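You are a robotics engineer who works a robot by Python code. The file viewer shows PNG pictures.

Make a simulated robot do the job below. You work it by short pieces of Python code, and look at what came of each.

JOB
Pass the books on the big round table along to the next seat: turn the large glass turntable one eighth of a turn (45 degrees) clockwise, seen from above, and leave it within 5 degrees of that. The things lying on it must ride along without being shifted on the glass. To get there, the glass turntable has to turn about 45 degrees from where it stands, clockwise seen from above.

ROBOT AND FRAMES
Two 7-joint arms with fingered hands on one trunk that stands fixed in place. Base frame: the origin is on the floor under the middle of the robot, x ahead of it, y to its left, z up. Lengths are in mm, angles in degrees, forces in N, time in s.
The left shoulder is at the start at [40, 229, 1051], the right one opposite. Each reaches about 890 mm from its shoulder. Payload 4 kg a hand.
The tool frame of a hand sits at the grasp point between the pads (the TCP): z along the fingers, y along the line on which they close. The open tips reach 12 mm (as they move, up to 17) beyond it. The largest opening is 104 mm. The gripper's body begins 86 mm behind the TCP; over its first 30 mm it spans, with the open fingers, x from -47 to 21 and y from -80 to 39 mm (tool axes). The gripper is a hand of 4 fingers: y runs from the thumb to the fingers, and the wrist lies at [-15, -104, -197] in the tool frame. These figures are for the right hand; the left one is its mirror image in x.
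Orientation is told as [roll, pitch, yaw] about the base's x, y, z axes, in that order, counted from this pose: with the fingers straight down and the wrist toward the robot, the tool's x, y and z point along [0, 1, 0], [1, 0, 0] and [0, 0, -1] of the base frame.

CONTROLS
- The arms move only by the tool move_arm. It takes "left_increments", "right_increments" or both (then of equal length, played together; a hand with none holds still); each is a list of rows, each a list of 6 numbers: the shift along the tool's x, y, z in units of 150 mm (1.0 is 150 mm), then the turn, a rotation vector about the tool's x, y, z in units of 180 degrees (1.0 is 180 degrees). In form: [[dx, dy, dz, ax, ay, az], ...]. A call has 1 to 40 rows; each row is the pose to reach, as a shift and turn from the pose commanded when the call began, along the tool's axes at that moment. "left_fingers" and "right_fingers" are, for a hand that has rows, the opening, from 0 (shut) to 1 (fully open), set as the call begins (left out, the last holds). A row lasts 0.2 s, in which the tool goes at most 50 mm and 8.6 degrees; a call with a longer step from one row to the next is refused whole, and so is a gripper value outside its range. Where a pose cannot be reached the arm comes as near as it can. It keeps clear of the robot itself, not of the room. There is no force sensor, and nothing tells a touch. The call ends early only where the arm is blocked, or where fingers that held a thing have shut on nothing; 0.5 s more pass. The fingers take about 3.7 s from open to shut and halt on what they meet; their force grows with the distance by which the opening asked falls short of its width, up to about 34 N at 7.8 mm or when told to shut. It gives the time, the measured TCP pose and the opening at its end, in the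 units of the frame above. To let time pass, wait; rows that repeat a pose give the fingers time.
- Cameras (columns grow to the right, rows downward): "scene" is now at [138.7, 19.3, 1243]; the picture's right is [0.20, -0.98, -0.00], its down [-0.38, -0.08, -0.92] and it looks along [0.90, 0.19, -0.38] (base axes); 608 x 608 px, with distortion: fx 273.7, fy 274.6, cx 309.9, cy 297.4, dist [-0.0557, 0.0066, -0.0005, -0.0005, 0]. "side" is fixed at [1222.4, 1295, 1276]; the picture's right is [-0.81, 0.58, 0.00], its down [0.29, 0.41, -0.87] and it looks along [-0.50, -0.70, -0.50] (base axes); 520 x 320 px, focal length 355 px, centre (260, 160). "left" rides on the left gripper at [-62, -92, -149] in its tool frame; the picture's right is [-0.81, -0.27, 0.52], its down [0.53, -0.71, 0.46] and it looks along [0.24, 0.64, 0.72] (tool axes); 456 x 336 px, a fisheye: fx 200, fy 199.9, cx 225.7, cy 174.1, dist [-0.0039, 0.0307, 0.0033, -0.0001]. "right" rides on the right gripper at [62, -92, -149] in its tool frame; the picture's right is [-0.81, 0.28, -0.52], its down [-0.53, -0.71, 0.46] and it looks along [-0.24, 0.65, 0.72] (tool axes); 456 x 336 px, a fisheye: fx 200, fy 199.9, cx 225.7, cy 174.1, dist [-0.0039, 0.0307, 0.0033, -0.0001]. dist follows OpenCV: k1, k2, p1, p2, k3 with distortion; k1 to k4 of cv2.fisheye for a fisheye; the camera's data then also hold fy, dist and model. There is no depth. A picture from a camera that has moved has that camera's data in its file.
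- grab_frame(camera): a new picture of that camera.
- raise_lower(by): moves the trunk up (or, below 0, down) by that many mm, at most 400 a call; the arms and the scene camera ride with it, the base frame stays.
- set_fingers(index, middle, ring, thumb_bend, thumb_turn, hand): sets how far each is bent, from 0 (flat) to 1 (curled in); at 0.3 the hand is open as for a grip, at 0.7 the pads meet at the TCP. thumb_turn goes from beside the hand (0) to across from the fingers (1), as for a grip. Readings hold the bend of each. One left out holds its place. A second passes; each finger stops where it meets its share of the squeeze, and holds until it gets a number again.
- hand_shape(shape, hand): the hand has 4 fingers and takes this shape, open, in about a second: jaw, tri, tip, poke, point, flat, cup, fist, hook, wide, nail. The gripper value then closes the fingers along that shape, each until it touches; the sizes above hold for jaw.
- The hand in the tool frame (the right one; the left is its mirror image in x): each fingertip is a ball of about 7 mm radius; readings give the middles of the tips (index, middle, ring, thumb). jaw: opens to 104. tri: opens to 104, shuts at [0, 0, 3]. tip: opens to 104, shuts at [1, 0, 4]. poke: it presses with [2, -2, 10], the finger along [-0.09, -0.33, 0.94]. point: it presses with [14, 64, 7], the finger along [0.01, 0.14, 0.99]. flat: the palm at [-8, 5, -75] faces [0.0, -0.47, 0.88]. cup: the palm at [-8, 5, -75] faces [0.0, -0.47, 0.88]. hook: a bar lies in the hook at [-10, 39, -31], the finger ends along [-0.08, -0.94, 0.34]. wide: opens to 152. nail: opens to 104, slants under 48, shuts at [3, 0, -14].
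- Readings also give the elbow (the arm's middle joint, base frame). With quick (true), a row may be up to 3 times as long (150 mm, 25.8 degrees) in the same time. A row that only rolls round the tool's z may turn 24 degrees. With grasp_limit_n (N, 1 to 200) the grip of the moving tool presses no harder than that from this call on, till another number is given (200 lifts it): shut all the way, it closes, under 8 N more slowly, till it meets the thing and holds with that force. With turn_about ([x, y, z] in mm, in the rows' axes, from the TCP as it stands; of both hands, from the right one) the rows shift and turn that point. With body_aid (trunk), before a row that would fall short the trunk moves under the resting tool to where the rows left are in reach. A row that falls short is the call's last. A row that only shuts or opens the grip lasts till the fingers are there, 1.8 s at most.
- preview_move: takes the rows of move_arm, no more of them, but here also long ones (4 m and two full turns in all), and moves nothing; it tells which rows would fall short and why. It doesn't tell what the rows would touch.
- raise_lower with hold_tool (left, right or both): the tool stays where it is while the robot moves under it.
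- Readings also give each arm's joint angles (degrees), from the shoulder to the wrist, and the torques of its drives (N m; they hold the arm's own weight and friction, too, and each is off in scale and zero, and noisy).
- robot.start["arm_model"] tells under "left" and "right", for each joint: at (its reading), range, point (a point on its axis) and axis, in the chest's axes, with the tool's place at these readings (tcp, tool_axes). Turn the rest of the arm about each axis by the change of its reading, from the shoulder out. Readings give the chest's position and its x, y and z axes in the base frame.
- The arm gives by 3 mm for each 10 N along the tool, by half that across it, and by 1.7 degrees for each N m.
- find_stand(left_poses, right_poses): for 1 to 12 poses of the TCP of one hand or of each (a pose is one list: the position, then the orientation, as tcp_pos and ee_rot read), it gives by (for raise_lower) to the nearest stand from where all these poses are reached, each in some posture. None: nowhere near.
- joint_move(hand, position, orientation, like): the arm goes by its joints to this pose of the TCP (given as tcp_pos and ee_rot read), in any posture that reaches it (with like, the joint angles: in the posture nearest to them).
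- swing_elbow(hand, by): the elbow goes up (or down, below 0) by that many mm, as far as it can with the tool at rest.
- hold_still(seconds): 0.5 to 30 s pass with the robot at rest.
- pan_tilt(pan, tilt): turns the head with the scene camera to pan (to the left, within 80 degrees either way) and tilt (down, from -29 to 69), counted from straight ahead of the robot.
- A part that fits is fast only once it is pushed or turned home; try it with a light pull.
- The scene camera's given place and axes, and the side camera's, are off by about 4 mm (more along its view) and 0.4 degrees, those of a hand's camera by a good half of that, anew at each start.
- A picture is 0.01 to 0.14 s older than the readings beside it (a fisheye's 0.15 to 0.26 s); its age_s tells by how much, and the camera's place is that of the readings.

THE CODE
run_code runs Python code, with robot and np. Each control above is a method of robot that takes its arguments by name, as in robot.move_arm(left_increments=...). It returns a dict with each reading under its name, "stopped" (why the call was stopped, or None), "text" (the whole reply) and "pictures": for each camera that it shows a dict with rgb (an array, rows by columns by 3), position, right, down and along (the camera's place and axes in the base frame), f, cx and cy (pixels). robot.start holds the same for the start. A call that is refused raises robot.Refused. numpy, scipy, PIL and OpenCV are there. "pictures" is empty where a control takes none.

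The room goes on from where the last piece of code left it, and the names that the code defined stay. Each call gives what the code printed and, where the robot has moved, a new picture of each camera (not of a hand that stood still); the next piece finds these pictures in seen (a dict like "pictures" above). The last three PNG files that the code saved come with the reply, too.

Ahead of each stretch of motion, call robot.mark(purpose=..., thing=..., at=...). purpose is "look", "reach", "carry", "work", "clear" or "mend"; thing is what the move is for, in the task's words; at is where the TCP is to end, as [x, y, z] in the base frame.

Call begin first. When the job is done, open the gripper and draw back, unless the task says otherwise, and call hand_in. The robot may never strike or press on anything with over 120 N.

Request:
begin()

```text
The code runs in /workdir/runs/start0.
clock: 0.0
left_tcp_pos: [397.3, 411.0, 1011.9]
left_ee_rot: [0.2, 0.0, 0.3]
left_opening: 103.7
left_shape: jaw
left_bend: [0.3, 0.3, 0.3, 0.3, 0.97]
left_fingertips: [[-5.5, 58.1, 2.7], [11.3, 59.0, 4.3], [28.0, 59.8, -0.3], [0.0, -59.0, 1.4]]
left_joint angles: [9.2, 81.8, 30.0, 127.5, 84.8, -95.5, 33.4]
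left_joint torques: [6.48, 12.82, 6.6, -1.75, -0.58, 0.82, 0.04]
left_elbow: [71.8, 573.5, 1020.9]
right_tcp_pos: [509.6, -36.2, 972.7]
right_ee_rot: [0.0, 0.0, -0.1]
right_opening: 103.8
right_shape: jaw
right_bend: [0.3, 0.3, 0.3, 0.3, 0.97]
right_fingertips: [[5.7, 58.1, 2.3], [-11.7, 59.1, 3.5], [-28.3, 58.5, 0.4], [-0.3, -59.6, 1.9]]
right_joint angles: [105.0, 27.7, -84.9, 114.1, -110.8, 92.9, -95.1]
right_joint torques: [17.7, 1.06, 8.11, -4.23, -0.42, -0.05, -0.1]
right_elbow: [347.2, -363.8, 1137.4]
trunk travel left (down, up): [-256.0, 251.0]
chest position: [13.0, 1.0, 1050.2]
chest axes: [[0.9999, 0.0004, -0.0134], [-0.0004, 1.0, 0.0], [0.0134, 0.0, 0.9999]]
head pan, tilt: [11.8, 21.8]
at 0 s; pictures: scene, right, left, side
```

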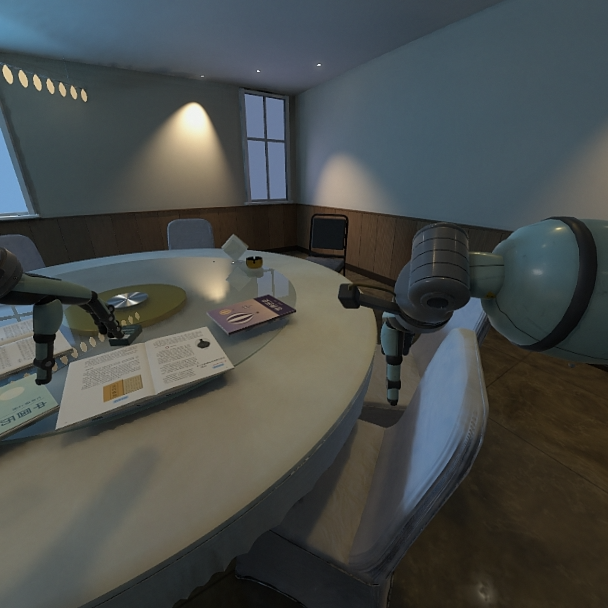

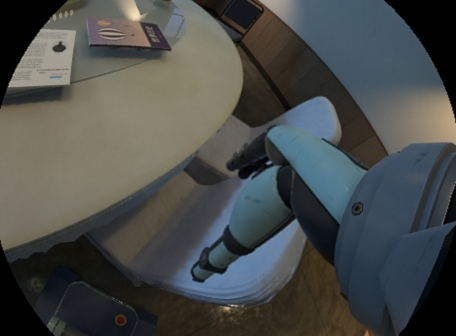

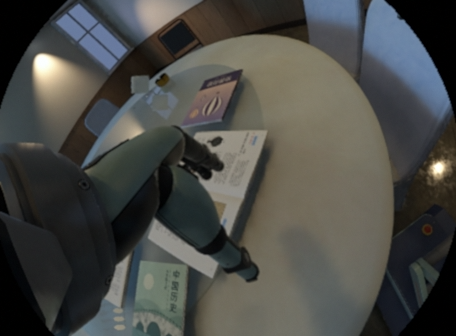

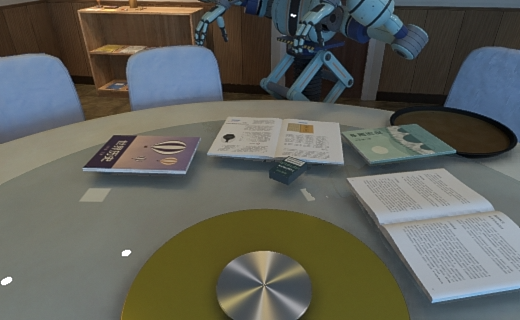

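```python
import cv2, pickle
from PIL import Image
print(robot.start.keys())
P0=robot.start['pictures']
for k,v in P0.items():
    print(k,{a:(b if a!='rgb' else b.shape) for a,b in v.items()})
def up(img,s,name,box=None,gamma=1.0):
    if box: img=img[box[1]:box[3],box[0]:box[2]]
    img=(255*(img/255.)**gamma).astype(np.uint8)
    Image.fromarray(cv2.resize(img,None,fx=s,fy=s,interpolation=cv2.INTER_CUBIC)).save(name)
up(P0['scene']['rgb'],3,'a.png',(0,200,400,520),0.75)
up(P0['side']['rgb'],2.5,'b.png',None,0.8)
print(robot.start['arm_model'])
```

```text
dict_keys(['stopped', 'text', 'clock', 'left_tcp_pos', 'left_ee_rot', 'left_opening', 'left_shape', 'left_bend', 'left_fingertips', 'left_joint angles', 'left_joint torques', 'left_elbow', 'right_tcp_pos', 'right_ee_rot', 'right_opening', 'right_shape', 'right_bend', 'right_fingertips', 'right_joint angles', 'right_joint torques', 'right_elbow', 'trunk travel left (down, up)', 'chest position', 'chest axes', 'head pan, tilt', 'pictures', 'arm_model'])
scene {'position': array([ 138.7,   19.3, 1243. ]), 'right': array([ 0.2041, -0.9789, -0.0027]), 'down': array([-0.3765, -0.076 , -0.9233]), 'along': array([ 0.9037,  0.1895, -0.384 ]), 'f': 273.7, 'cx': 309.9, 'cy': 297.4, 'fy': 274.6, 'dist': array([-0.0557,  0.0066, -0.0005, -0.0005,  0.    ]), 'model': 'radial', 'age_s': 0.054, 'rgb': (608, 608, 3)}
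right {'position': array([ 417.1,   26.1, 1120.5]), 'right': array([ 0.2749, -0.8094,  0.5189]), 'down': array([-0.7131, -0.5337, -0.4547]), 'along': array([ 0.6449, -0.245 , -0.7239]), 'f': 200.0, 'cx': 225.7, 'cy': 174.1, 'fy': 199.9, 'dist': array([-0.0039,  0.0307,  0.0033, -0.0001]), 'model': 'fisheye', 'age_s': 0.208, 'rgb': (336, 456, 3)}
left {'position': array([ 305.4,  349.8, 1160.3]), 'right': array([-0.2694, -0.8115, -0.5185]), 'down': array([-0.7168,  0.5285, -0.4547]), 'along': array([ 0.6431,  0.2492, -0.7241]), 'f': 200.0, 'cx': 225.7, 'cy': 174.1, 'fy': 199.9, 'dist': array([-0.0039,  0.0307,  0.0033, -0.0001]), 'model': 'fisheye', 'age_s': 0.159, 'rgb': (336, 456, 3)}
side {'position': array([1222.4, 1295. , 1276. ]), 'right': array([-0.8139,  0.5811,  0.    ]), 'down': array([ 0.2904,  0.4067, -0.8662]), 'along': array([-0.5033, -0.7049, -0.4998]), 'f': 355.3, 'cx': 260.0, 'cy': 160.0, 'age_s': 0.03, 'rgb': (320, 520, 3)}
{'left': {'at': [9.21, 81.76, 30.01, 127.46, 84.78, -95.47, 33.36], 'range': [[-66.0, 170.0], [-23.0, 147.0], [-147.0, 147.0], [2.0, 144.0], [-164.0, 164.0], [-115.0, 115.0], [-172.0, 172.0]], 'point': [[25.9, 157.9, 0.7], [25.9, 228.9, 0.7], [28.5, 331.2, -13.9], [57.8, 572.0, -28.5], [132.5, 542.2, 39.7], [259.9, 425.3, 166.6], [294.2, 425.5, 123.6]], 'axis': [[0.0, -1.0, 0.0], [0.9849, 0.0, 0.1733], [-0.0248, -0.9897, 0.141], [0.6411, -0.124, -0.7574], [-0.5938, 0.545, -0.5919], [-0.4259, -0.837, -0.3435], [-0.6229, -0.004, 0.7823]], 'slides': [False, False, False, False, False, False, False], 'tcp': [369.7, 411.1, -27.8], 'tool_axes': [[-0.0051, 1.0, 0.0011], [0.9996, 0.0051, 0.0267], [0.0267, 0.0012, -0.9996]]}, 'right': {'at': [104.95, 27.74, -84.94, 114.06, -110.75, 92.9, -95.13], 'range': [[-66.0, 170.0], [-23.0, 147.0], [-147.0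, 147.0], [2.0, 144.0], [-164.0, 164.0], [-115.0, 115.0], [-172.0, 172.0]], 'point': [[25.9, -158.0, 0.7], [25.9, -228.9, 0.7], [113.9, -277.0, 25.5], [332.3, -362.5, 89.7], [365.0, -264.0, 108.5], [373.2, -50.6, 128.8], [407.5, -50.7, 85.8]], 'axis': [[0.0, -1.0, 0.0], [0.271, 0.0, -0.9626], [0.852, -0.4654, 0.2398], [-0.3094, -0.0781, 0.9477], [0.0383, 0.9948, 0.0945], [-0.7788, 0.0889, -0.6209], [0.6233, -0.0006, -0.782]], 'slides': [False, False, False, False, False, False, False], 'tcp': [483.0, -35.8, -65.5], 'tool_axes': [[0.0, 1.0, -0.0008], [0.9996, 0.0001, 0.0272], [0.0272, -0.0008, -0.9996]]}}
at 0 s; pictures: a.png, b.png
```

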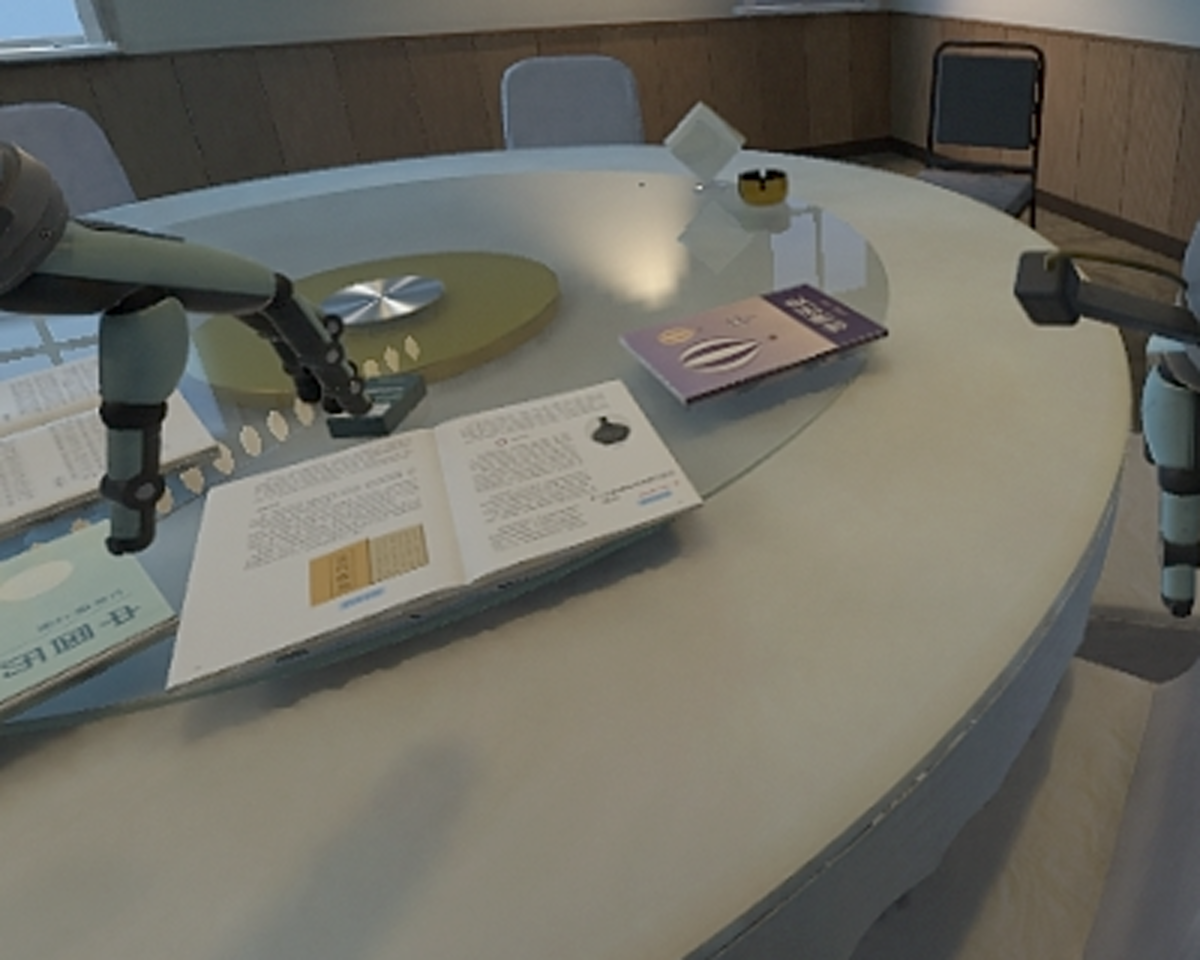

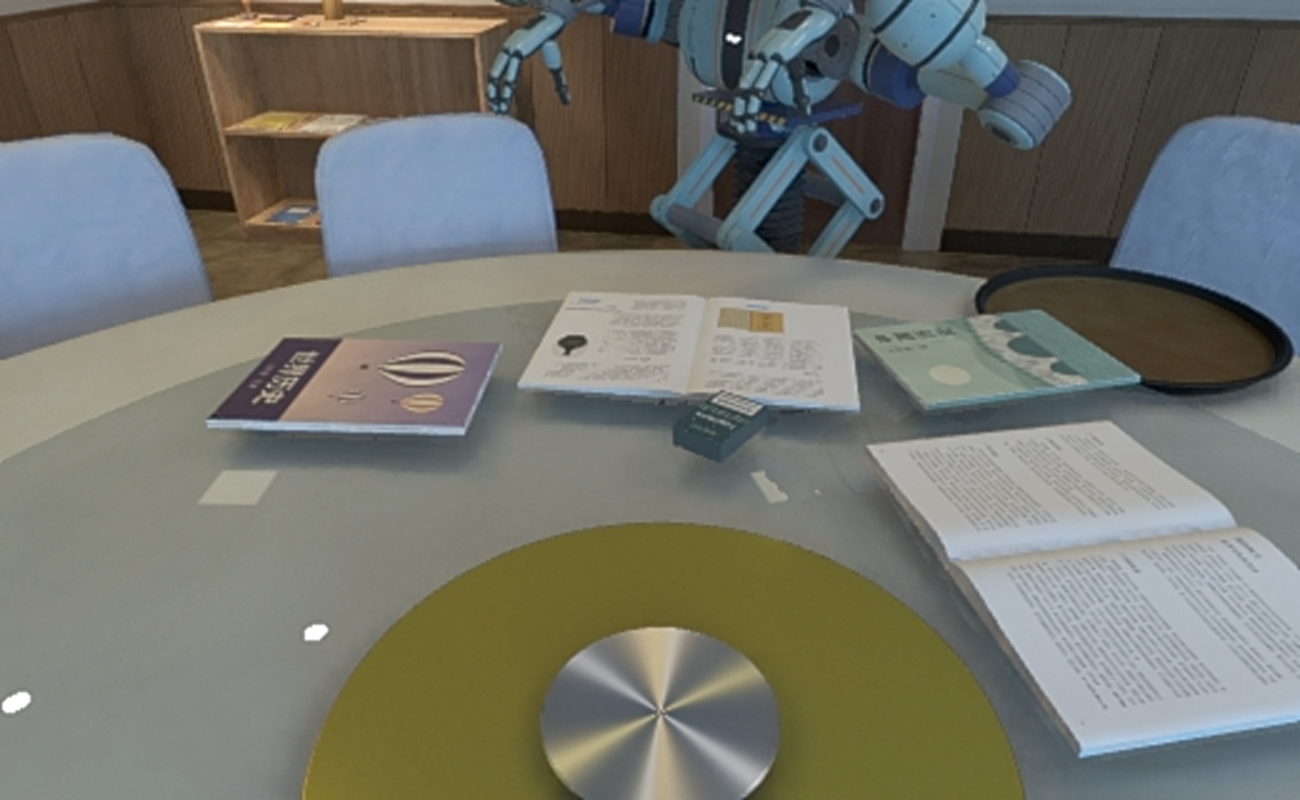

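```python
from scipy.spatial.transform import Rotation as Rot
from scipy.optimize import least_squares
np.set_printoptions(precision=1,suppress=True)
def KD(c):
    K=np.array([[c['f'],0,c['cx']],[0,c.get('fy',c['f']),c['cy']],[0,0,1.]])
    return K,np.array(c.get('dist',np.zeros(5)),float)
def ray(c,uv):
    K,D=KD(c);p=np.array(uv,float).reshape(-1,1,2)
    if c.get('model')=='fisheye': n=cv2.fisheye.undistortPoints(p,K,D)
    else: n=cv2.undistortPointsIter(p,K,D,None,None,(3,100,1e-9))
    n=n.reshape(-1,2)
    d=n[:,:1]*c['right']+n[:,1:]*c['down']+c['along']
    d/=np.linalg.norm(d,axis=1,keepdims=True)
    return d[0] if np.ndim(uv)==1 else d
def proj(c,X):
    K,D=KD(c);X0=np.array(X,float);Y=(X0.reshape(-1,3)-c['position'])@np.array([c['right'],c['down'],c['along']]).T
    if c.get('model')=='fisheye':
        r=np.hypot(Y[:,0],Y[:,1]);th=np.arctan2(r,Y[:,2]);td=th*(1+D[0]*th**2+D[1]*th**4+D[2]*th**6+D[3]*th**8)
        u=np.c_[K[0,0]*td*Y[:,0]/r+K[0,2],K[1,1]*td*Y[:,1]/r+K[1,2]]
    else:
        u=cv2.projectPoints(Y,np.zeros(3),np.zeros(3),K,D)[0].reshape(-1,2)
        u[(Y[:,2]<=0)|(np.hypot(Y[:,0],Y[:,1])>2.0*Y[:,2])]=-1e4
    return u[0] if X0.ndim==1 else u
def tri(obs):
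    A=np.zeros((3,3));b=np.zeros(3)
    for c,uv in obs:
        d=ray(c,uv);M=np.eye(3)-np.outer(d,d);A+=M;b+=M@c['position']
    X=np.linalg.solve(A,b)
    return X,[np.round(proj(c,X)-uv,1) for c,uv in obs]
def onz(c,uv,z):
    d=ray(c,uv);t=(z-c['position'][2])/d[...,2]
    return c['position']+d*np.expand_dims(t,-1)
sc,sd,lc,rc=P0['scene'],P0['side'],P0['left'],P0['right']
A=lambda x,y:np.array([(x+.5)/3-.5,(y+.5)/3-.5+200])
B=lambda x,y:np.array([(x+.5)/2.5-.5,(y+.5)/2.5-.5])
for n,a,b in [('hub',A(383,297),B(661,712)),('open near R',A(703,502),B(570,292)),('open near L',A(167,687),B(848,307)),('open far R',A(621,380),B(518,386)),('open far L',A(209,490),B(859,407)),
 ('purple a',A(686,402),B(502,344)),('purple b',A(888,331),B(283,338)),('purple c',A(808,284),B(207,422)),('purple d',A(620,337),B(466,428))]:
    print(n,*tri([(sc,a),(sd,b)]))
up(lc['rgb'],3,'a.png',None,0.75);up(rc['rgb'],3,'b.png',None,0.75)
```

```text
hub [986.1 974.  812.8] [array([-0.2,  0. ]), array([-0.5, -0. ])]
open near R [668.  332.1 806.4] [array([ 0. , -0.1]), array([0., 0.])]
open near L [401.  587.  808.6] [array([ 1.7, -0.3]), array([ 0.8, -0.2])]
open far R [849.3 521.3 806.8] [array([-0.3,  0.2]), array([-0.5, -0.2])]
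open far L [580.1 773.6 809.1] [array([ 1.4, -0.1]), array([ 1.2, -0.3])]
purple a [817.6 424.7 809.3] [array([-0.1,  0.1]), array([-0.1, -0. ])]
purple b [1024.4  259.5  810.9] [array([-0.2,  0.2]), array([-0.3, -0.2])]
purple c [1143.8  407.7  811.4] [array([-0.5,  0.8]), array([-1.3, -1.1])]
purple d [937.  575.4 812.4] [array([-0.5,  0.4]), array([-0.9, -0.4])]
at 0 s; pictures: a.png, b.png
```

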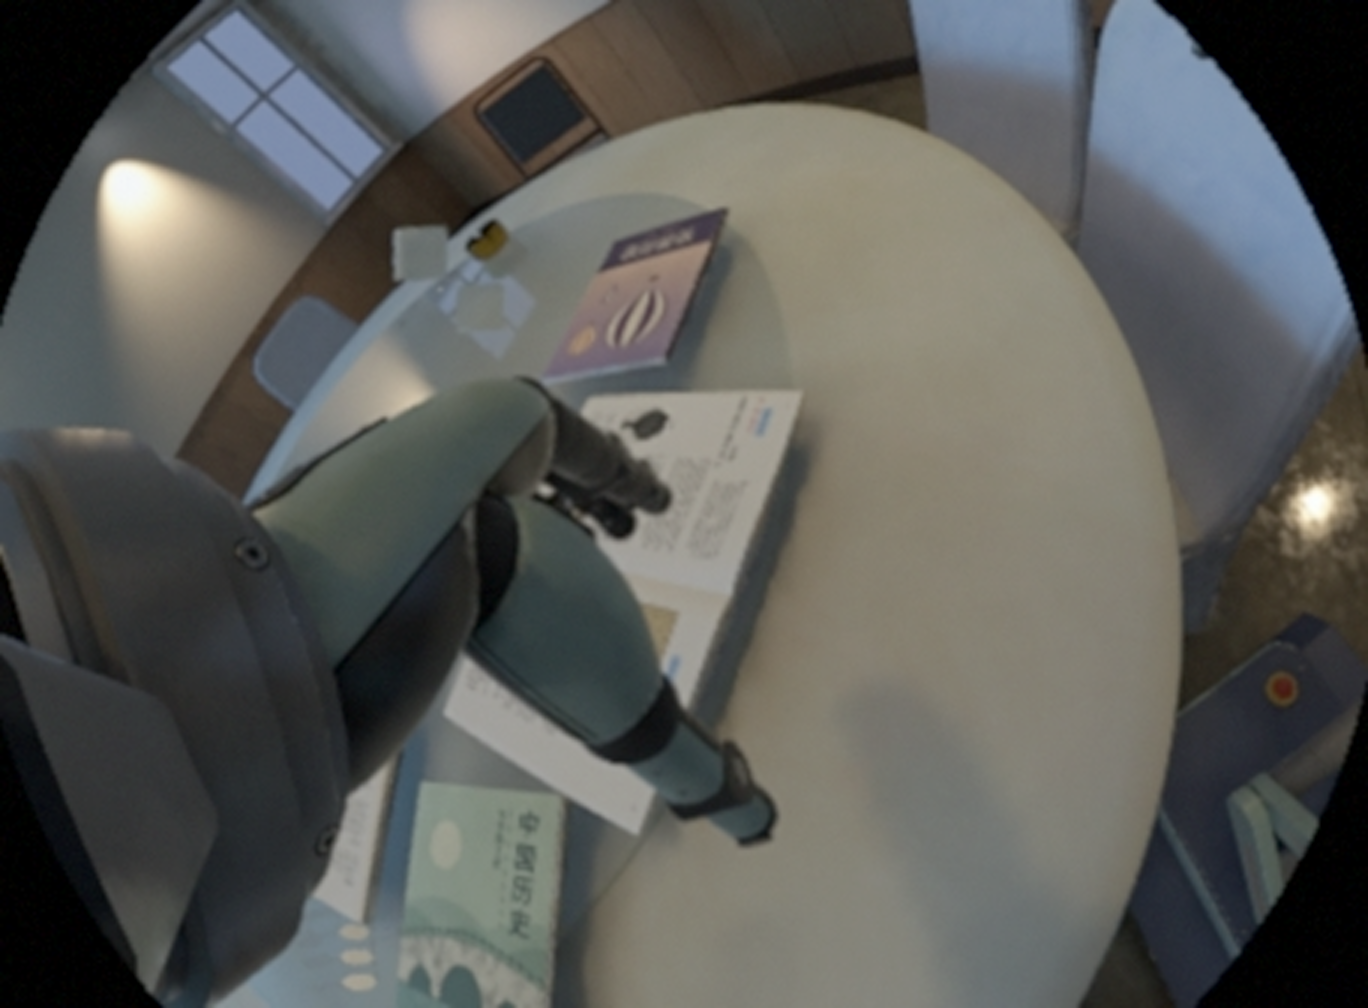

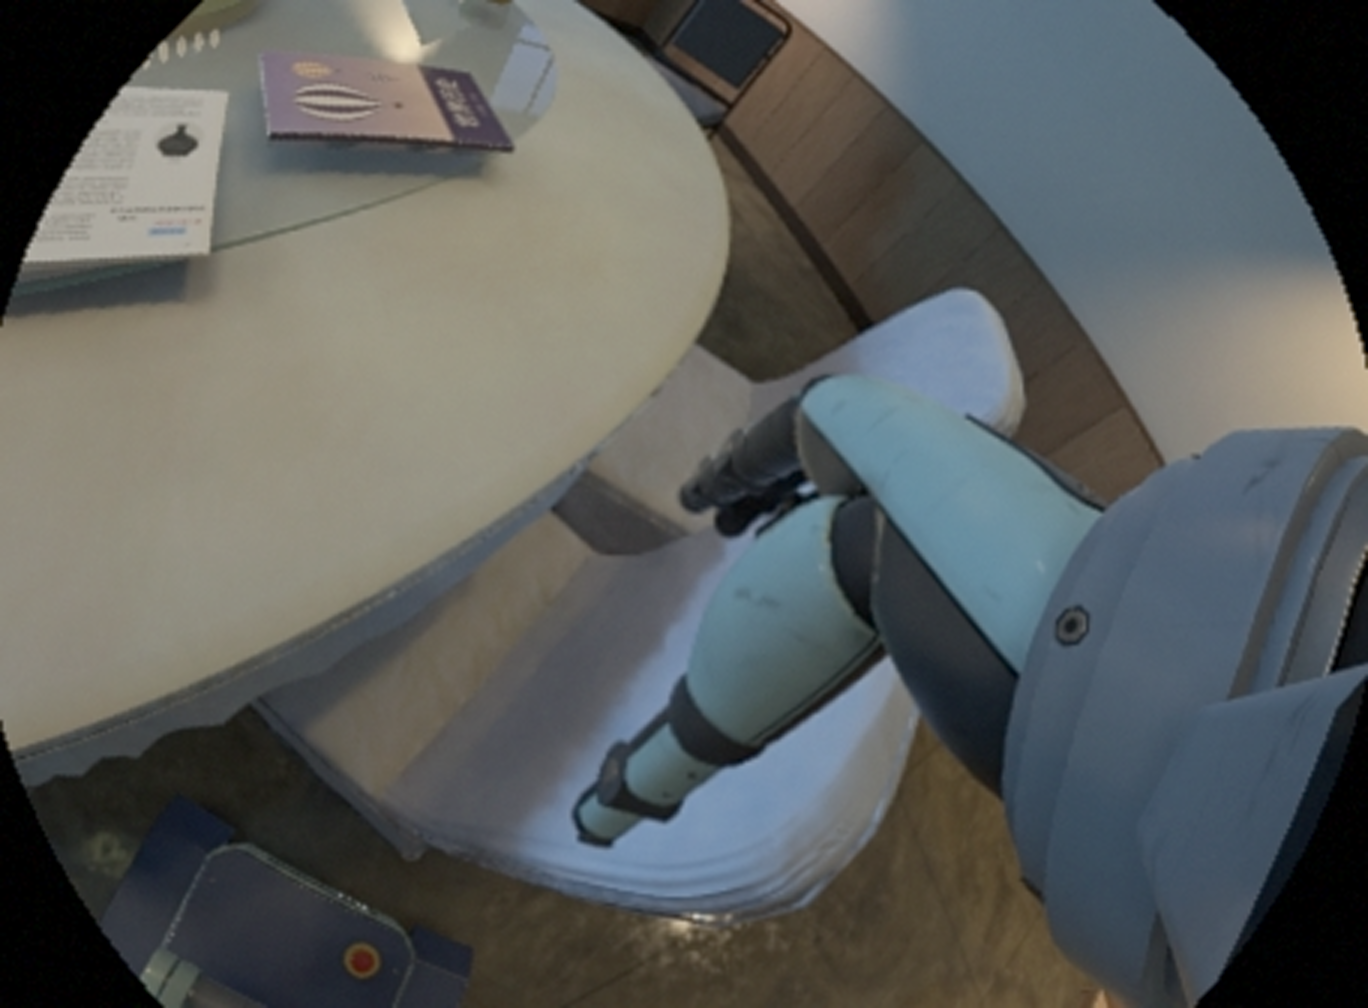

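```python
def grab(cam,n=6):
    fr=[robot.grab_frame(camera=cam)['pictures'][cam] for i in range(n)]
    c=dict(fr[-1]);c['rgb']=np.mean([f['rgb'].astype(float) for f in fr],0)
    return c
S0={k:grab(k) for k in ['scene','side','left','right']}
def up(img,s,name,box=None,gamma=1.0,stretch=False):
    if box: img=img[box[1]:box[3],box[0]:box[2]]
    img=img.astype(np.float32)
    if stretch:
        lo,hi=np.percentile(img,[0.5,99.5]);img=np.clip((img-lo)/(hi-lo),0,1)*255
    img=255*(img/255.)**gamma
    Image.fromarray(np.clip(cv2.resize(img,None,fx=s,fy=s,interpolation=cv2.INTER_CUBIC),0,255).astype(np.uint8)).save(name)
up(S0['scene']['rgb'],8,'a.png',(160,270,320,410),1,True)
up(S0['scene']['rgb'],8,'b.png',(0,350,170,470),1,True)
up(S0['right']['rgb'],7,'c.png',(0,0,200,120),1,True)
```

```text
at 0 s; pictures: a.png, b.png, c.png
```

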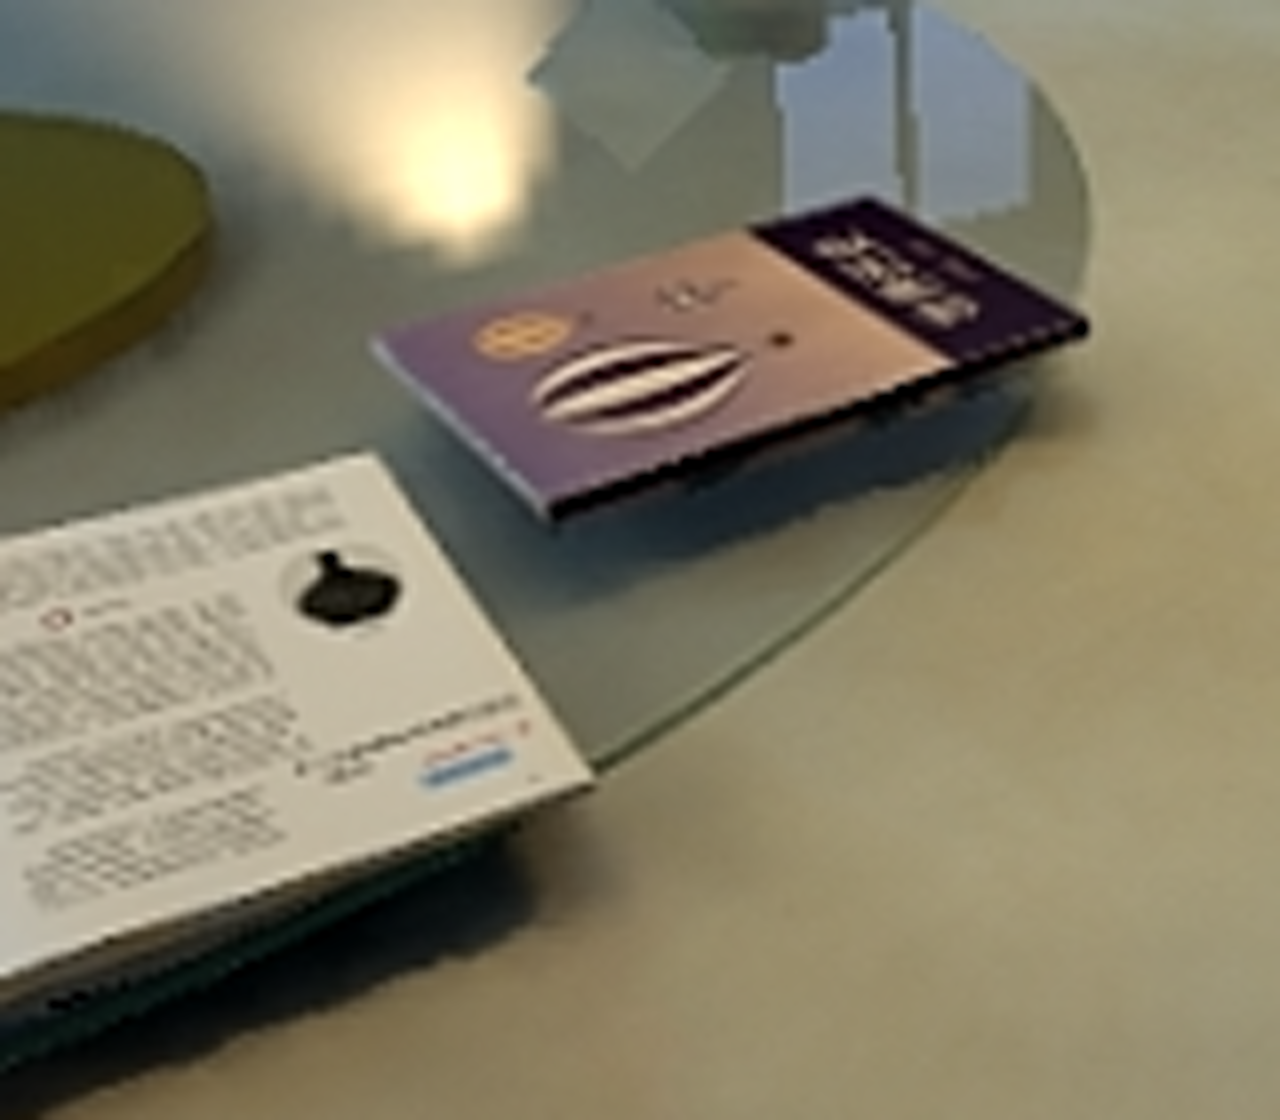

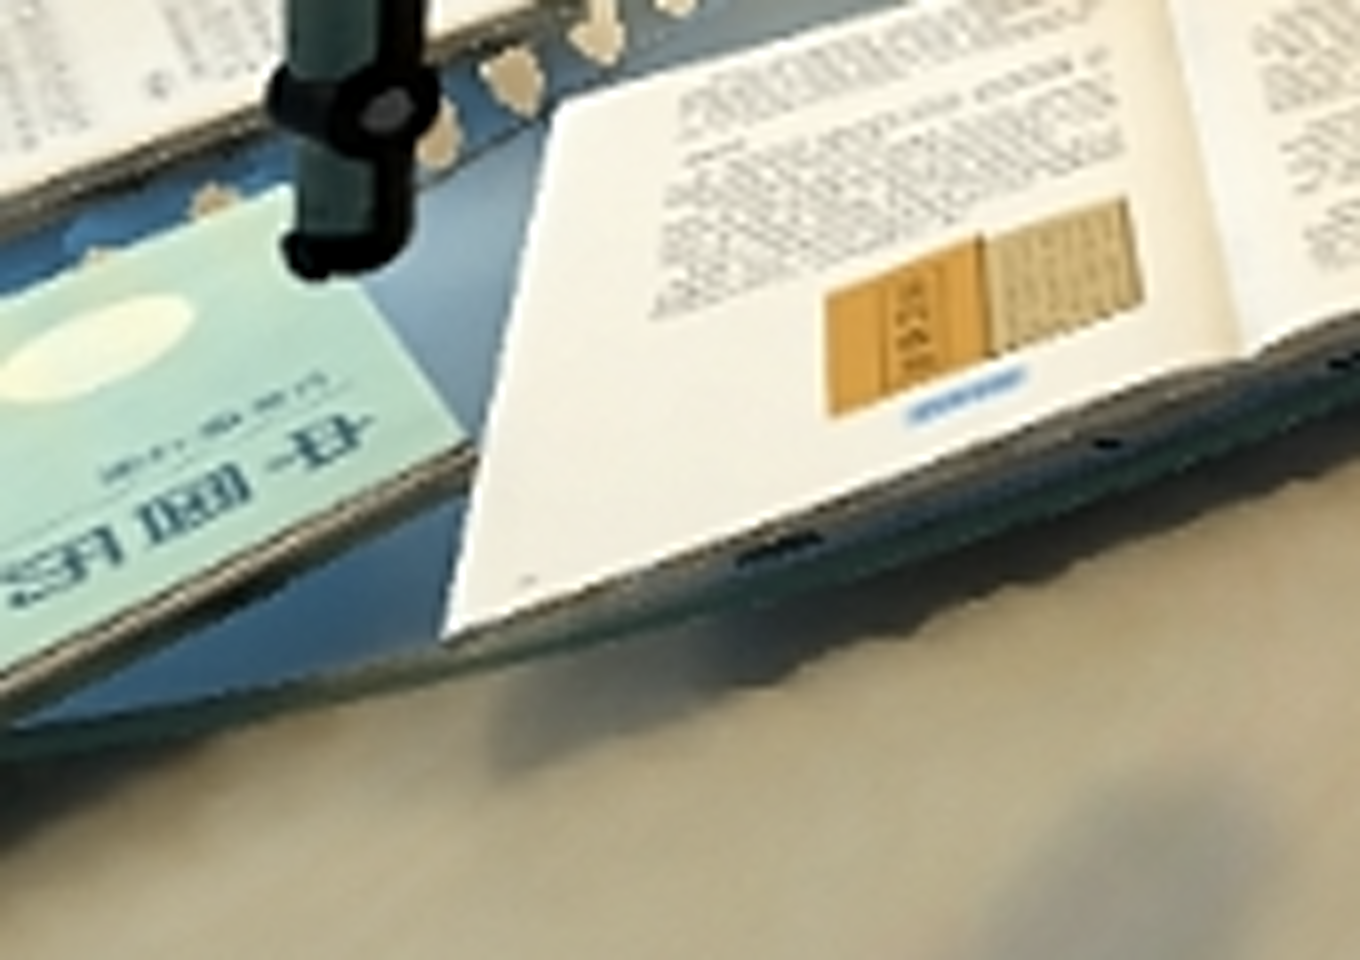

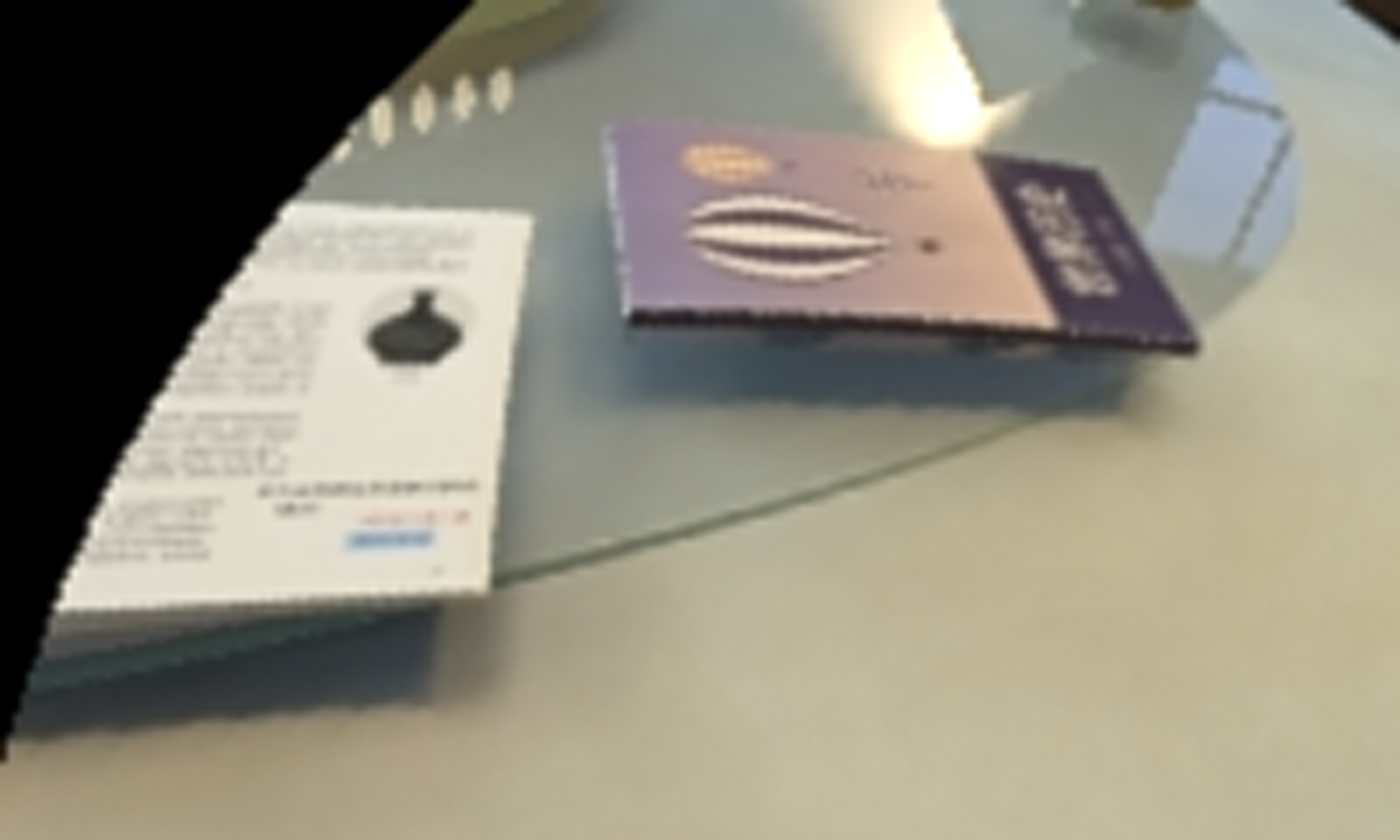

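```python
def top(c,z,xr=(0,1800),yr=(-100,1800),res=2.0):
    xs=np.arange(xr[1],xr[0],-res);ys=np.arange(yr[1],yr[0],-res)
    X,Y=np.meshgrid(xs,ys,indexing='ij')
    u=proj(c,np.c_[X.ravel(),Y.ravel(),np.full(X.size,z)]).astype(np.float32)
    im=cv2.remap(c['rgb'].astype(np.float32),u[:,0].reshape(X.shape),u[:,1].reshape(X.shape),cv2.INTER_CUBIC)
    return np.clip(im,0,255)
def topimg(c,z,name,xr=(0,1800),yr=(-100,1800),res=2.0,circ=None):
    im=(255*(top(c,z,xr,yr,res)/255)**0.75).astype(np.uint8).copy()
    f=lambda x,y:(int(round((yr[1]-y)/res)),int(round((xr[1]-x)/res)))
    for x in range(0,2000,200):
        for y in range(-200,2000,200):
            cv2.drawMarker(im,f(x,y),(255,255,0),0,6,1);cv2.putText(im,f'{x},{y}',f(x,y),0,0.3,(255,255,0))
    if circ:
        for a in np.arange(0,360,2):
            cv2.circle(im,f(circ[0]+circ[2]*np.cos(np.radians(a)),circ[1]+circ[2]*np.sin(np.radians(a))),0,(255,0,0),1)
    if name: Image.fromarray(im).save(name)
    return im
Z=lambda x,y,s,ox,oy:np.array([(x+.5)/s-.5+ox,(y+.5)/s-.5+oy])
rim={'scene':[Z(x,y,8,160,270) for x,y in [(600,762),(700,702),(800,630),(900,545),(1089,220),(1050,100)]]+[Z(x,y,8,0,350) for x,y in [(30,727),(200,699),(400,653)]],
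'right':[Z(x,y,7,0,0) for x,y in [(510,575),(700,523),(900,463),(1030,420),(1299,180),(1250,290)]],
'side':[B(x,y) for x,y in [(2,462),(100,414),(220,370),(400,322),(520,304),(1240,426),(1295,452)]],
'left':[Z(x,y,3,0,0) for x,y in [(640,193),(770,290),(790,370),(600,897),(570,205)]]}
for k,v in rim.items():
    X=onz(S0[k],np.array(v),800);print(k,np.hypot(X[:,0]-986,X[:,1]-974),np.degrees(np.arctan2(X[:,1]-974,X[:,0]-986))%360)
topimg(S0['scene'],805,'a.png',circ=(986,974,700));topimg(S0['side'],805,'b.png',circ=(986,974,700));topimg(S0['left'],805,'c.png',circ=(986,974,700));
```

```text
scene [702.4 703.9 703.5 702.7 701.8 707.8 697.9 697.3 694.4] [244.6 248.1 252.4 257.9 285.5 301.2 205.5 208.5 212. ]
right [712.4 710.1 708.3 708.9 703.  704.2] [244.7 250.4 257.6 263.5 299.3 282. ]
side [699.2 705.  702.6 704.6 705.1 704.2 702.5] [298.3 290.  279.5 261.8 249.2 176.6 172.2]
left [703.3 701.6 706.6 708.8 705.5] [294.5 256.8 246.6 209.2 312.3]
at 0 s; pictures: a.png, b.png, c.png
```

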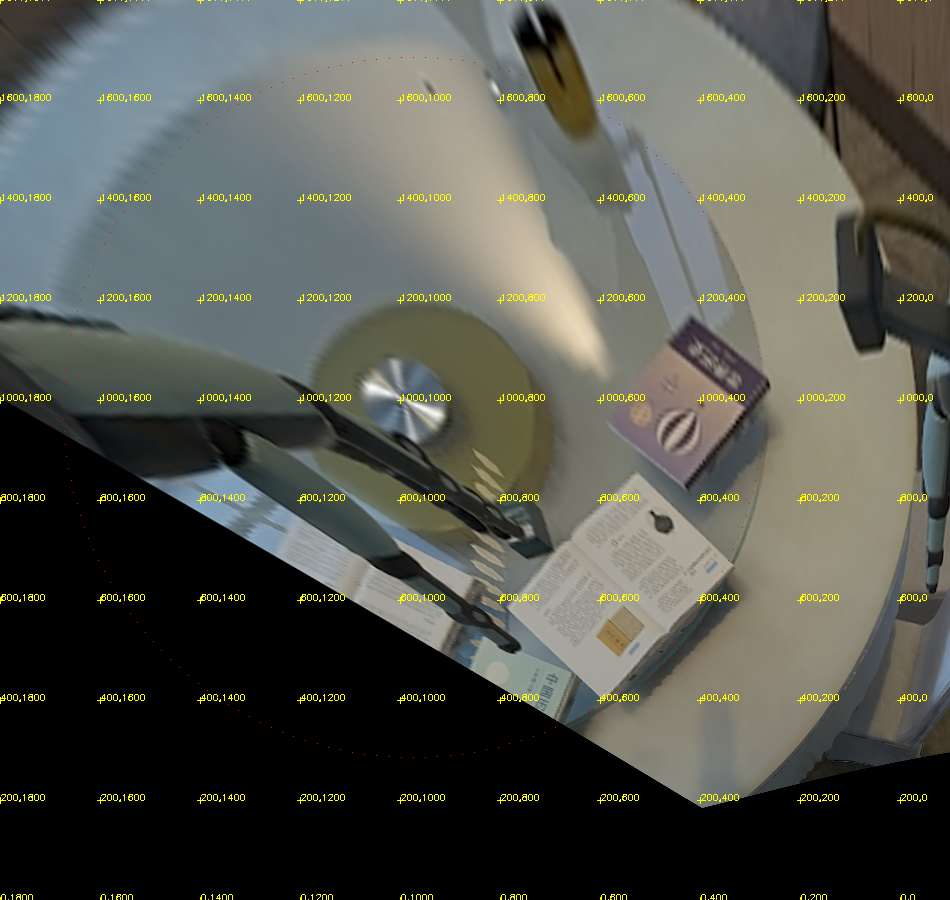

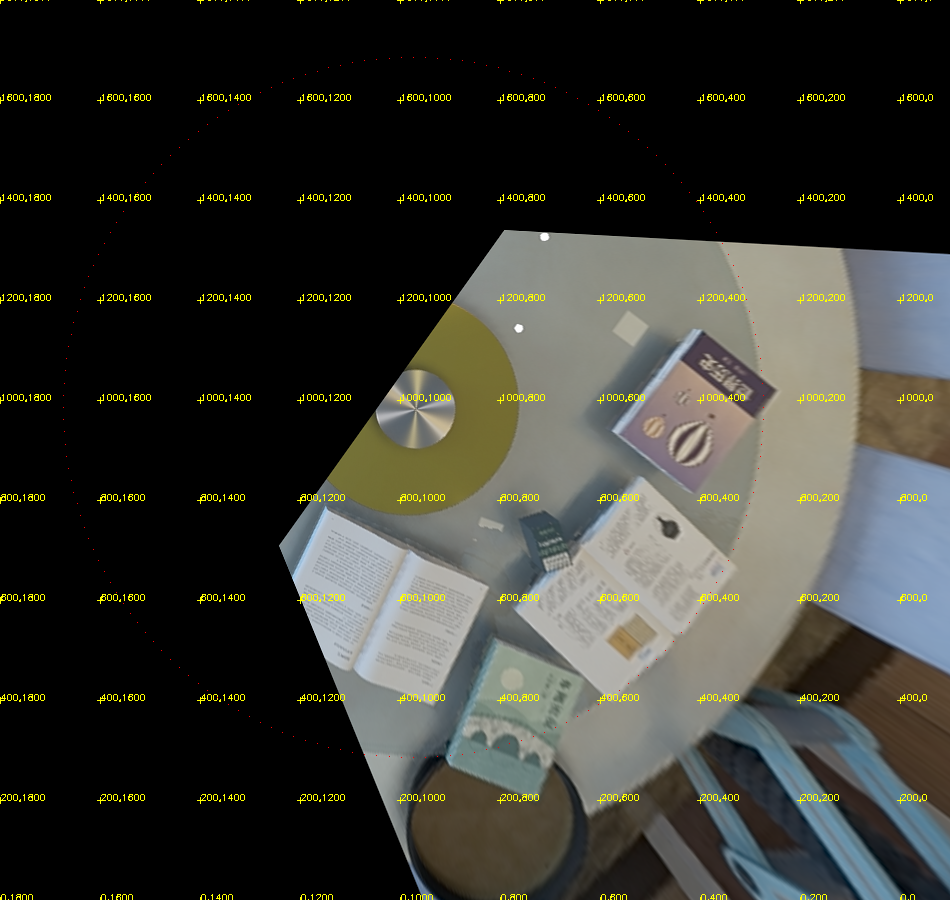

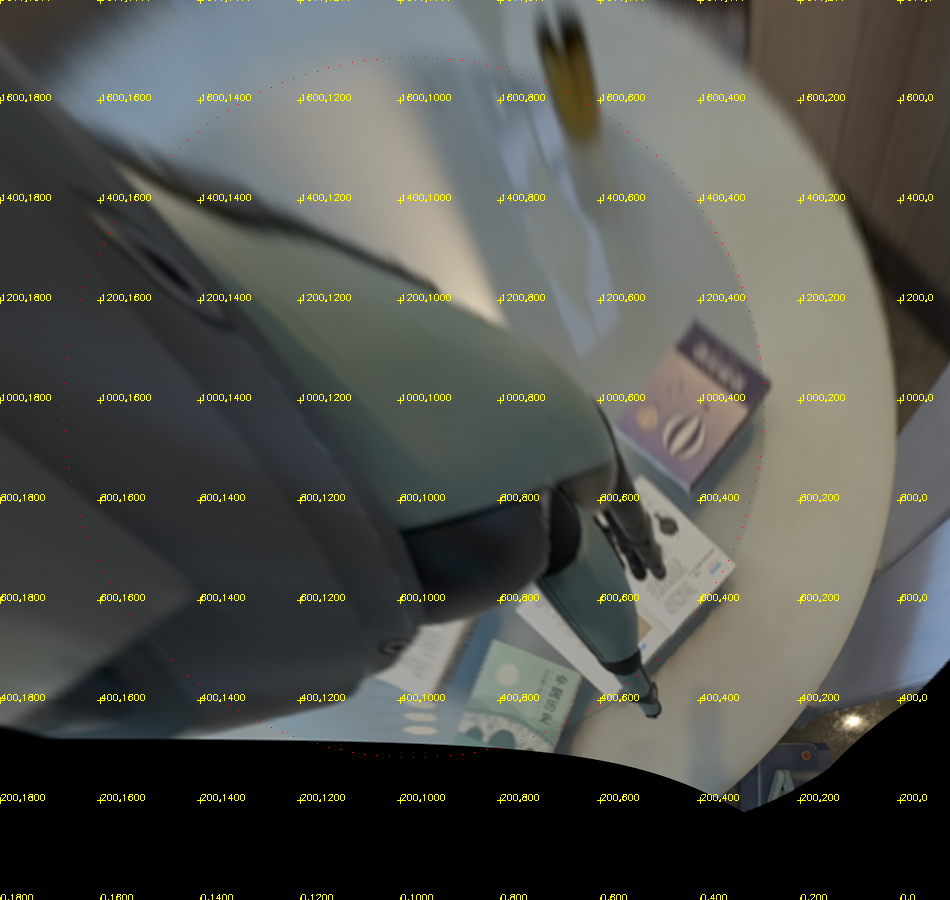

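```python
R0=np.array([[0,1,0],[1,0,0],[0,0,-1.]]).T
def Rm(rpy): return Rot.from_euler('xyz',rpy,degrees=True).as_matrix()@R0
def rpy(R): return Rot.from_matrix(R@R0.T).as_euler('xyz',degrees=True)
def rows(p0,Rc,poses):
    return [list(Rc.T@(p-p0)/150)+list(Rot.from_matrix(Rc.T@R).as_rotvec()/np.pi) for p,R in poses]
C=np.array([986.,974.]);ZG=802.
def pol(r,a,z): return np.array([C[0]+r*np.cos(np.radians(a)),C[1]+r*np.sin(np.radians(a)),z])
st=robot.start
p0=np.array(st['left_tcp_pos']);Rc=Rm(st['left_ee_rot'])
tip=np.array([10,106,-19.])
for yaw0 in (40,50,60):
  for pitch in (0,12):
    poses=[]
    R=Rm([0,pitch,yaw0]);poses.append((pol(655,254,ZG+50)-R@tip,R))
    for d in range(0,51,5):
        R=Rm([0,pitch,yaw0-d]);poses.append((pol(655,254-d,ZG)-R@tip,R))
    r=robot.preview_move(left_increments=rows(p0,Rc,poses))
    print(yaw0,pitch,r['text'])
```

```text
40 0 every row is in reach
left fingertips at the last pose, as now bent (base frame): [[336.0, 700.0, 780.0], [340.0, 717.0, 779.0], [344.0, 733.0, 783.0], [222.0, 726.0, 781.0]]
40 12 every row is in reach
left fingertips at the last pose, as now bent (base frame): [[332.0, 701.0, 791.0], [336.0, 717.0, 789.0], [341.0, 734.0, 793.0], [221.0, 727.0, 816.0]]
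50 0 every row is in reach
left fingertips at the last pose, as now bent (base frame): [[338.0, 692.0, 780.0], [339.0, 709.0, 779.0], [340.0, 726.0, 783.0], [221.0, 698.0, 781.0]]
50 12 every row is in reach
left fingertips at the last pose, as now bent (base frame): [[334.0, 692.0, 791.0], [335.0, 709.0, 789.0], [337.0, 726.0, 793.0], [220.0, 698.0, 816.0]]
60 0 every row is in reach
left fingertips at the last pose, as now bent (base frame): [[341.0, 684.0, 780.0], [339.0, 700.0, 779.0], [337.0, 717.0, 783.0], [225.0, 669.0, 781.0]]
60 12 left hand would fall short: row 1, 2 (row 1: the arm is stretched; short by 12.0 mm and 2.0 degrees; another posture of the arm reaches the last pose; with body_aid the robot looks for a place from which the rows are in reach)
left fingertips at the last pose, as now bent (base frame): [[338.0, 683.0, 791.0], [336.0, 700.0, 789.0], [334.0, 717.0, 793.0], [224.0, 669.0, 816.0]]
at 0 s; pictures: scene, side
```

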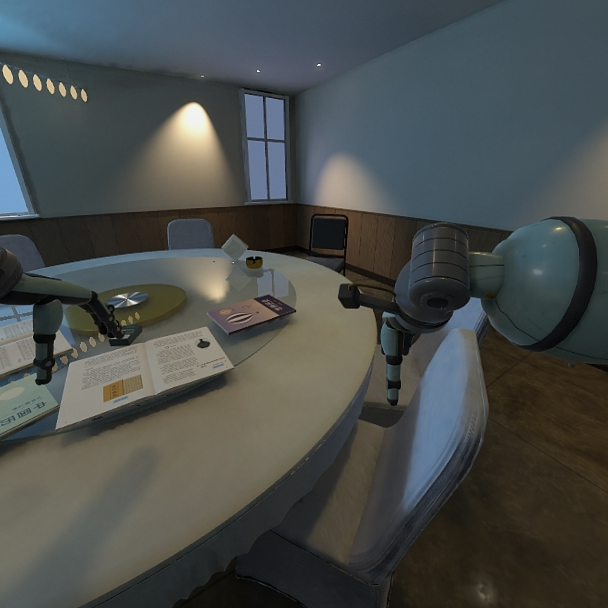

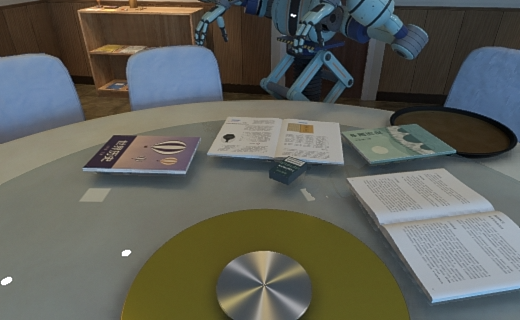

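```python
Rg=Rm([0,5,45]);pg=pol(655,254,ZG)-Rg@tip
robot.mark(purpose='reach',thing='glass turntable',at=[float(v) for v in pg])
r=robot.hand_shape(shape='flat',hand='left');print(r['text'])
```

```text
clock: 0.9
left_tcp_pos: [396.9, 411.1, 1011.5]
left_ee_rot: [0.1, 0.2, 0.5]
left_opening: 0.0
left_shape: flat
left_bend: [0.0, 0.02, 0.02, 0.32, 0.11]
left_fingertips: [[-12.3, 94.4, -22.5], [10.2, 104.2, -17.9], [31.4, 95.1, -20.9], [-48.4, 52.3, -45.0]]
left_joint angles: [9.5, 81.6, 29.8, 127.5, 84.7, -95.7, 33.4]
left_joint torques: [6.36, 12.24, 6.77, -1.52, -0.67, 0.85, 0.13]
left_elbow: [73.6, 571.8, 1021.0]
right_tcp_pos: [510.8, -36.4, 972.0]
right_ee_rot: [-0.1, 0.0, -0.1]
right_opening: 103.8
right_shape: jaw
right_bend: [0.3, 0.3, 0.3, 0.3, 0.97]
right_fingertips: [[5.7, 58.1, 2.3], [-11.7, 59.1, 3.5], [-28.3, 58.5, 0.4], [-0.3, -59.6, 1.9]]
right_joint angles: [104.9, 27.8, -84.9, 114.0, -110.7, 92.9, -95.3]
right_joint torques: [17.42, 1.3, 8.11, -4.21, -0.42, -0.04, -0.08]
right_elbow: [347.9, -363.6, 1136.4]
trunk travel left (down, up): [-256.0, 251.0]
chest position: [13.0, 1.0, 1050.2]
chest axes: [[0.9999, 0.0004, -0.0134], [-0.0004, 1.0, 0.0], [0.0134, 0.0, 0.9999]]
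head pan, tilt: [11.8, 21.8]
at 1 s; pictures: scene, left, side
```

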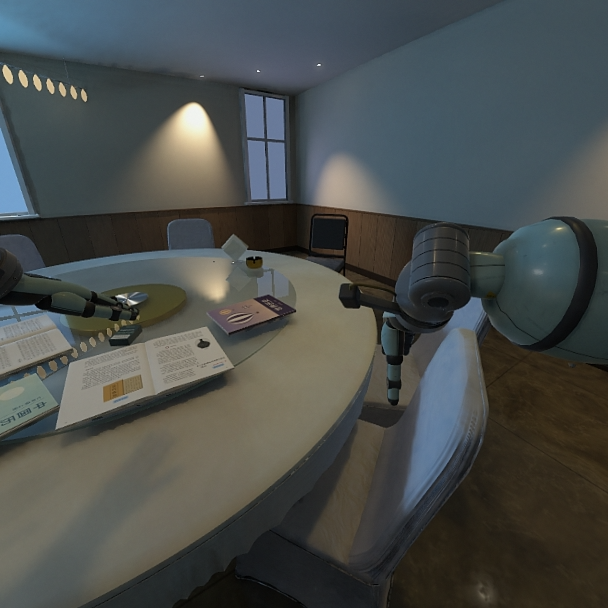

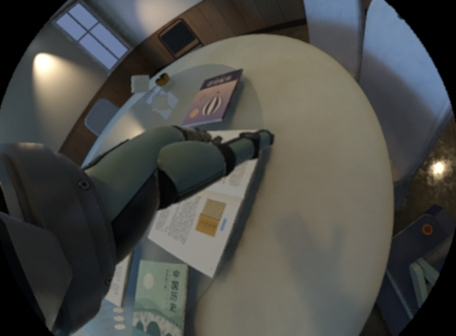

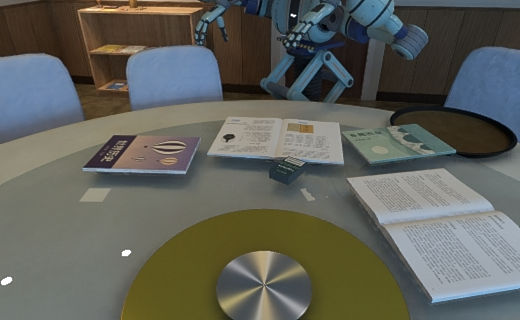

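```python
tip=np.array([10.2,104.2,-17.9]);RC,A0,YAW0=648.,253.,45.
cmd_p=np.array(st['left_tcp_pos']);cmd_R=Rm(st['left_ee_rot'])
log=[]
def tips(r):
    return np.array(r['left_tcp_pos'])+np.array(r['left_fingertips'])@Rm(r['left_ee_rot']).T
def go(poses,**k):
    global cmd_p,cmd_R
    r=robot.move_arm(left_increments=rows(cmd_p,cmd_R,poses),**k)
    cmd_p,cmd_R=poses[-1];log.append(r)
    print('stopped',r['stopped'],'clock',r['clock']);print('cmd',cmd_p,rpy(cmd_R),'meas',r['left_tcp_pos'],r['left_ee_rot'])
    print('tips',tips(r).round(1).tolist());print(r['left_fingertips'],r['left_bend']);print('q',r['left_joint angles'],'tau',r['left_joint torques'],'elbow',r['left_elbow'],'chest',r['chest position'])
    return r
Rg=Rm([0,0,YAW0]);pg=pol(RC,A0,ZG+7+22)-Rg@tip
N=15;poses=[]
c1=cmd_p+(pg-cmd_p)*np.array([.45,.45,.15]);c2=pg+np.array([-15,5,90])
dv=Rot.from_matrix(cmd_R.T@Rg).as_rotvec()
for i in range(1,N+1):
    s=(1-np.cos(np.pi*i/N))/2
    p=(1-s)**3*cmd_p+3*(1-s)**2*s*c1+3*(1-s)*s*s*c2+s**3*pg
    poses.append((p,cmd_R@Rot.from_rotvec(dv*s).as_matrix()))
print(np.linalg.norm(np.diff([cmd_p]+[p for p,_ in poses],axis=0),axis=1))
pv=robot.preview_move(left_increments=rows(cmd_p,cmd_R,poses));print(pv['text'])
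if 'every row is in reach' in pv['text']:
    robot.mark(purpose='reach',thing='glass turntable',at=[float(v) for v in pg])
    r=go(poses)
```

```text
[ 5.4 16.1 26.3 35.5 43.  47.8 49.5 47.7 43.  36.3 28.8 21.6 15.1  9.
  3. ]
every row is in reach
left fingertips at the last pose, as now bent (base frame): [[804.0, 333.0, 838.0], [794.0, 355.0, 833.0], [773.0, 364.0, 836.0], [799.0, 277.0, 860.0]]
stopped None clock 6.1
cmd [730.1 273.4 813.1] [ 0.  0. 45.] meas [728.9, 273.0, 816.1] [0.1, 0.1, 45.1]
tips [[803.3, 331.3, 836.7], [795.8, 356.4, 835.6], [773.6, 364.7, 840.3], [797.4, 283.0, 862.8]]
[[-11.5, 93.8, -20.8], [11.5, 106.3, -19.7], [33.1, 96.5, -24.3], [-41.4, 55.4, -46.9]] [0.01, 0.0, 0.0, 0.7, 0.0]
q [67.4, 21.9, -48.3, 64.3, 19.5, -94.3, 67.2] tau [20.99, 0.75, 5.65, 4.16, -0.8, 0.45, 0.06] elbow [352.2, 332.5, 941.1] chest [13.4, 1.0, 1050.0]
at 6 s; pictures: scene, left, side
```

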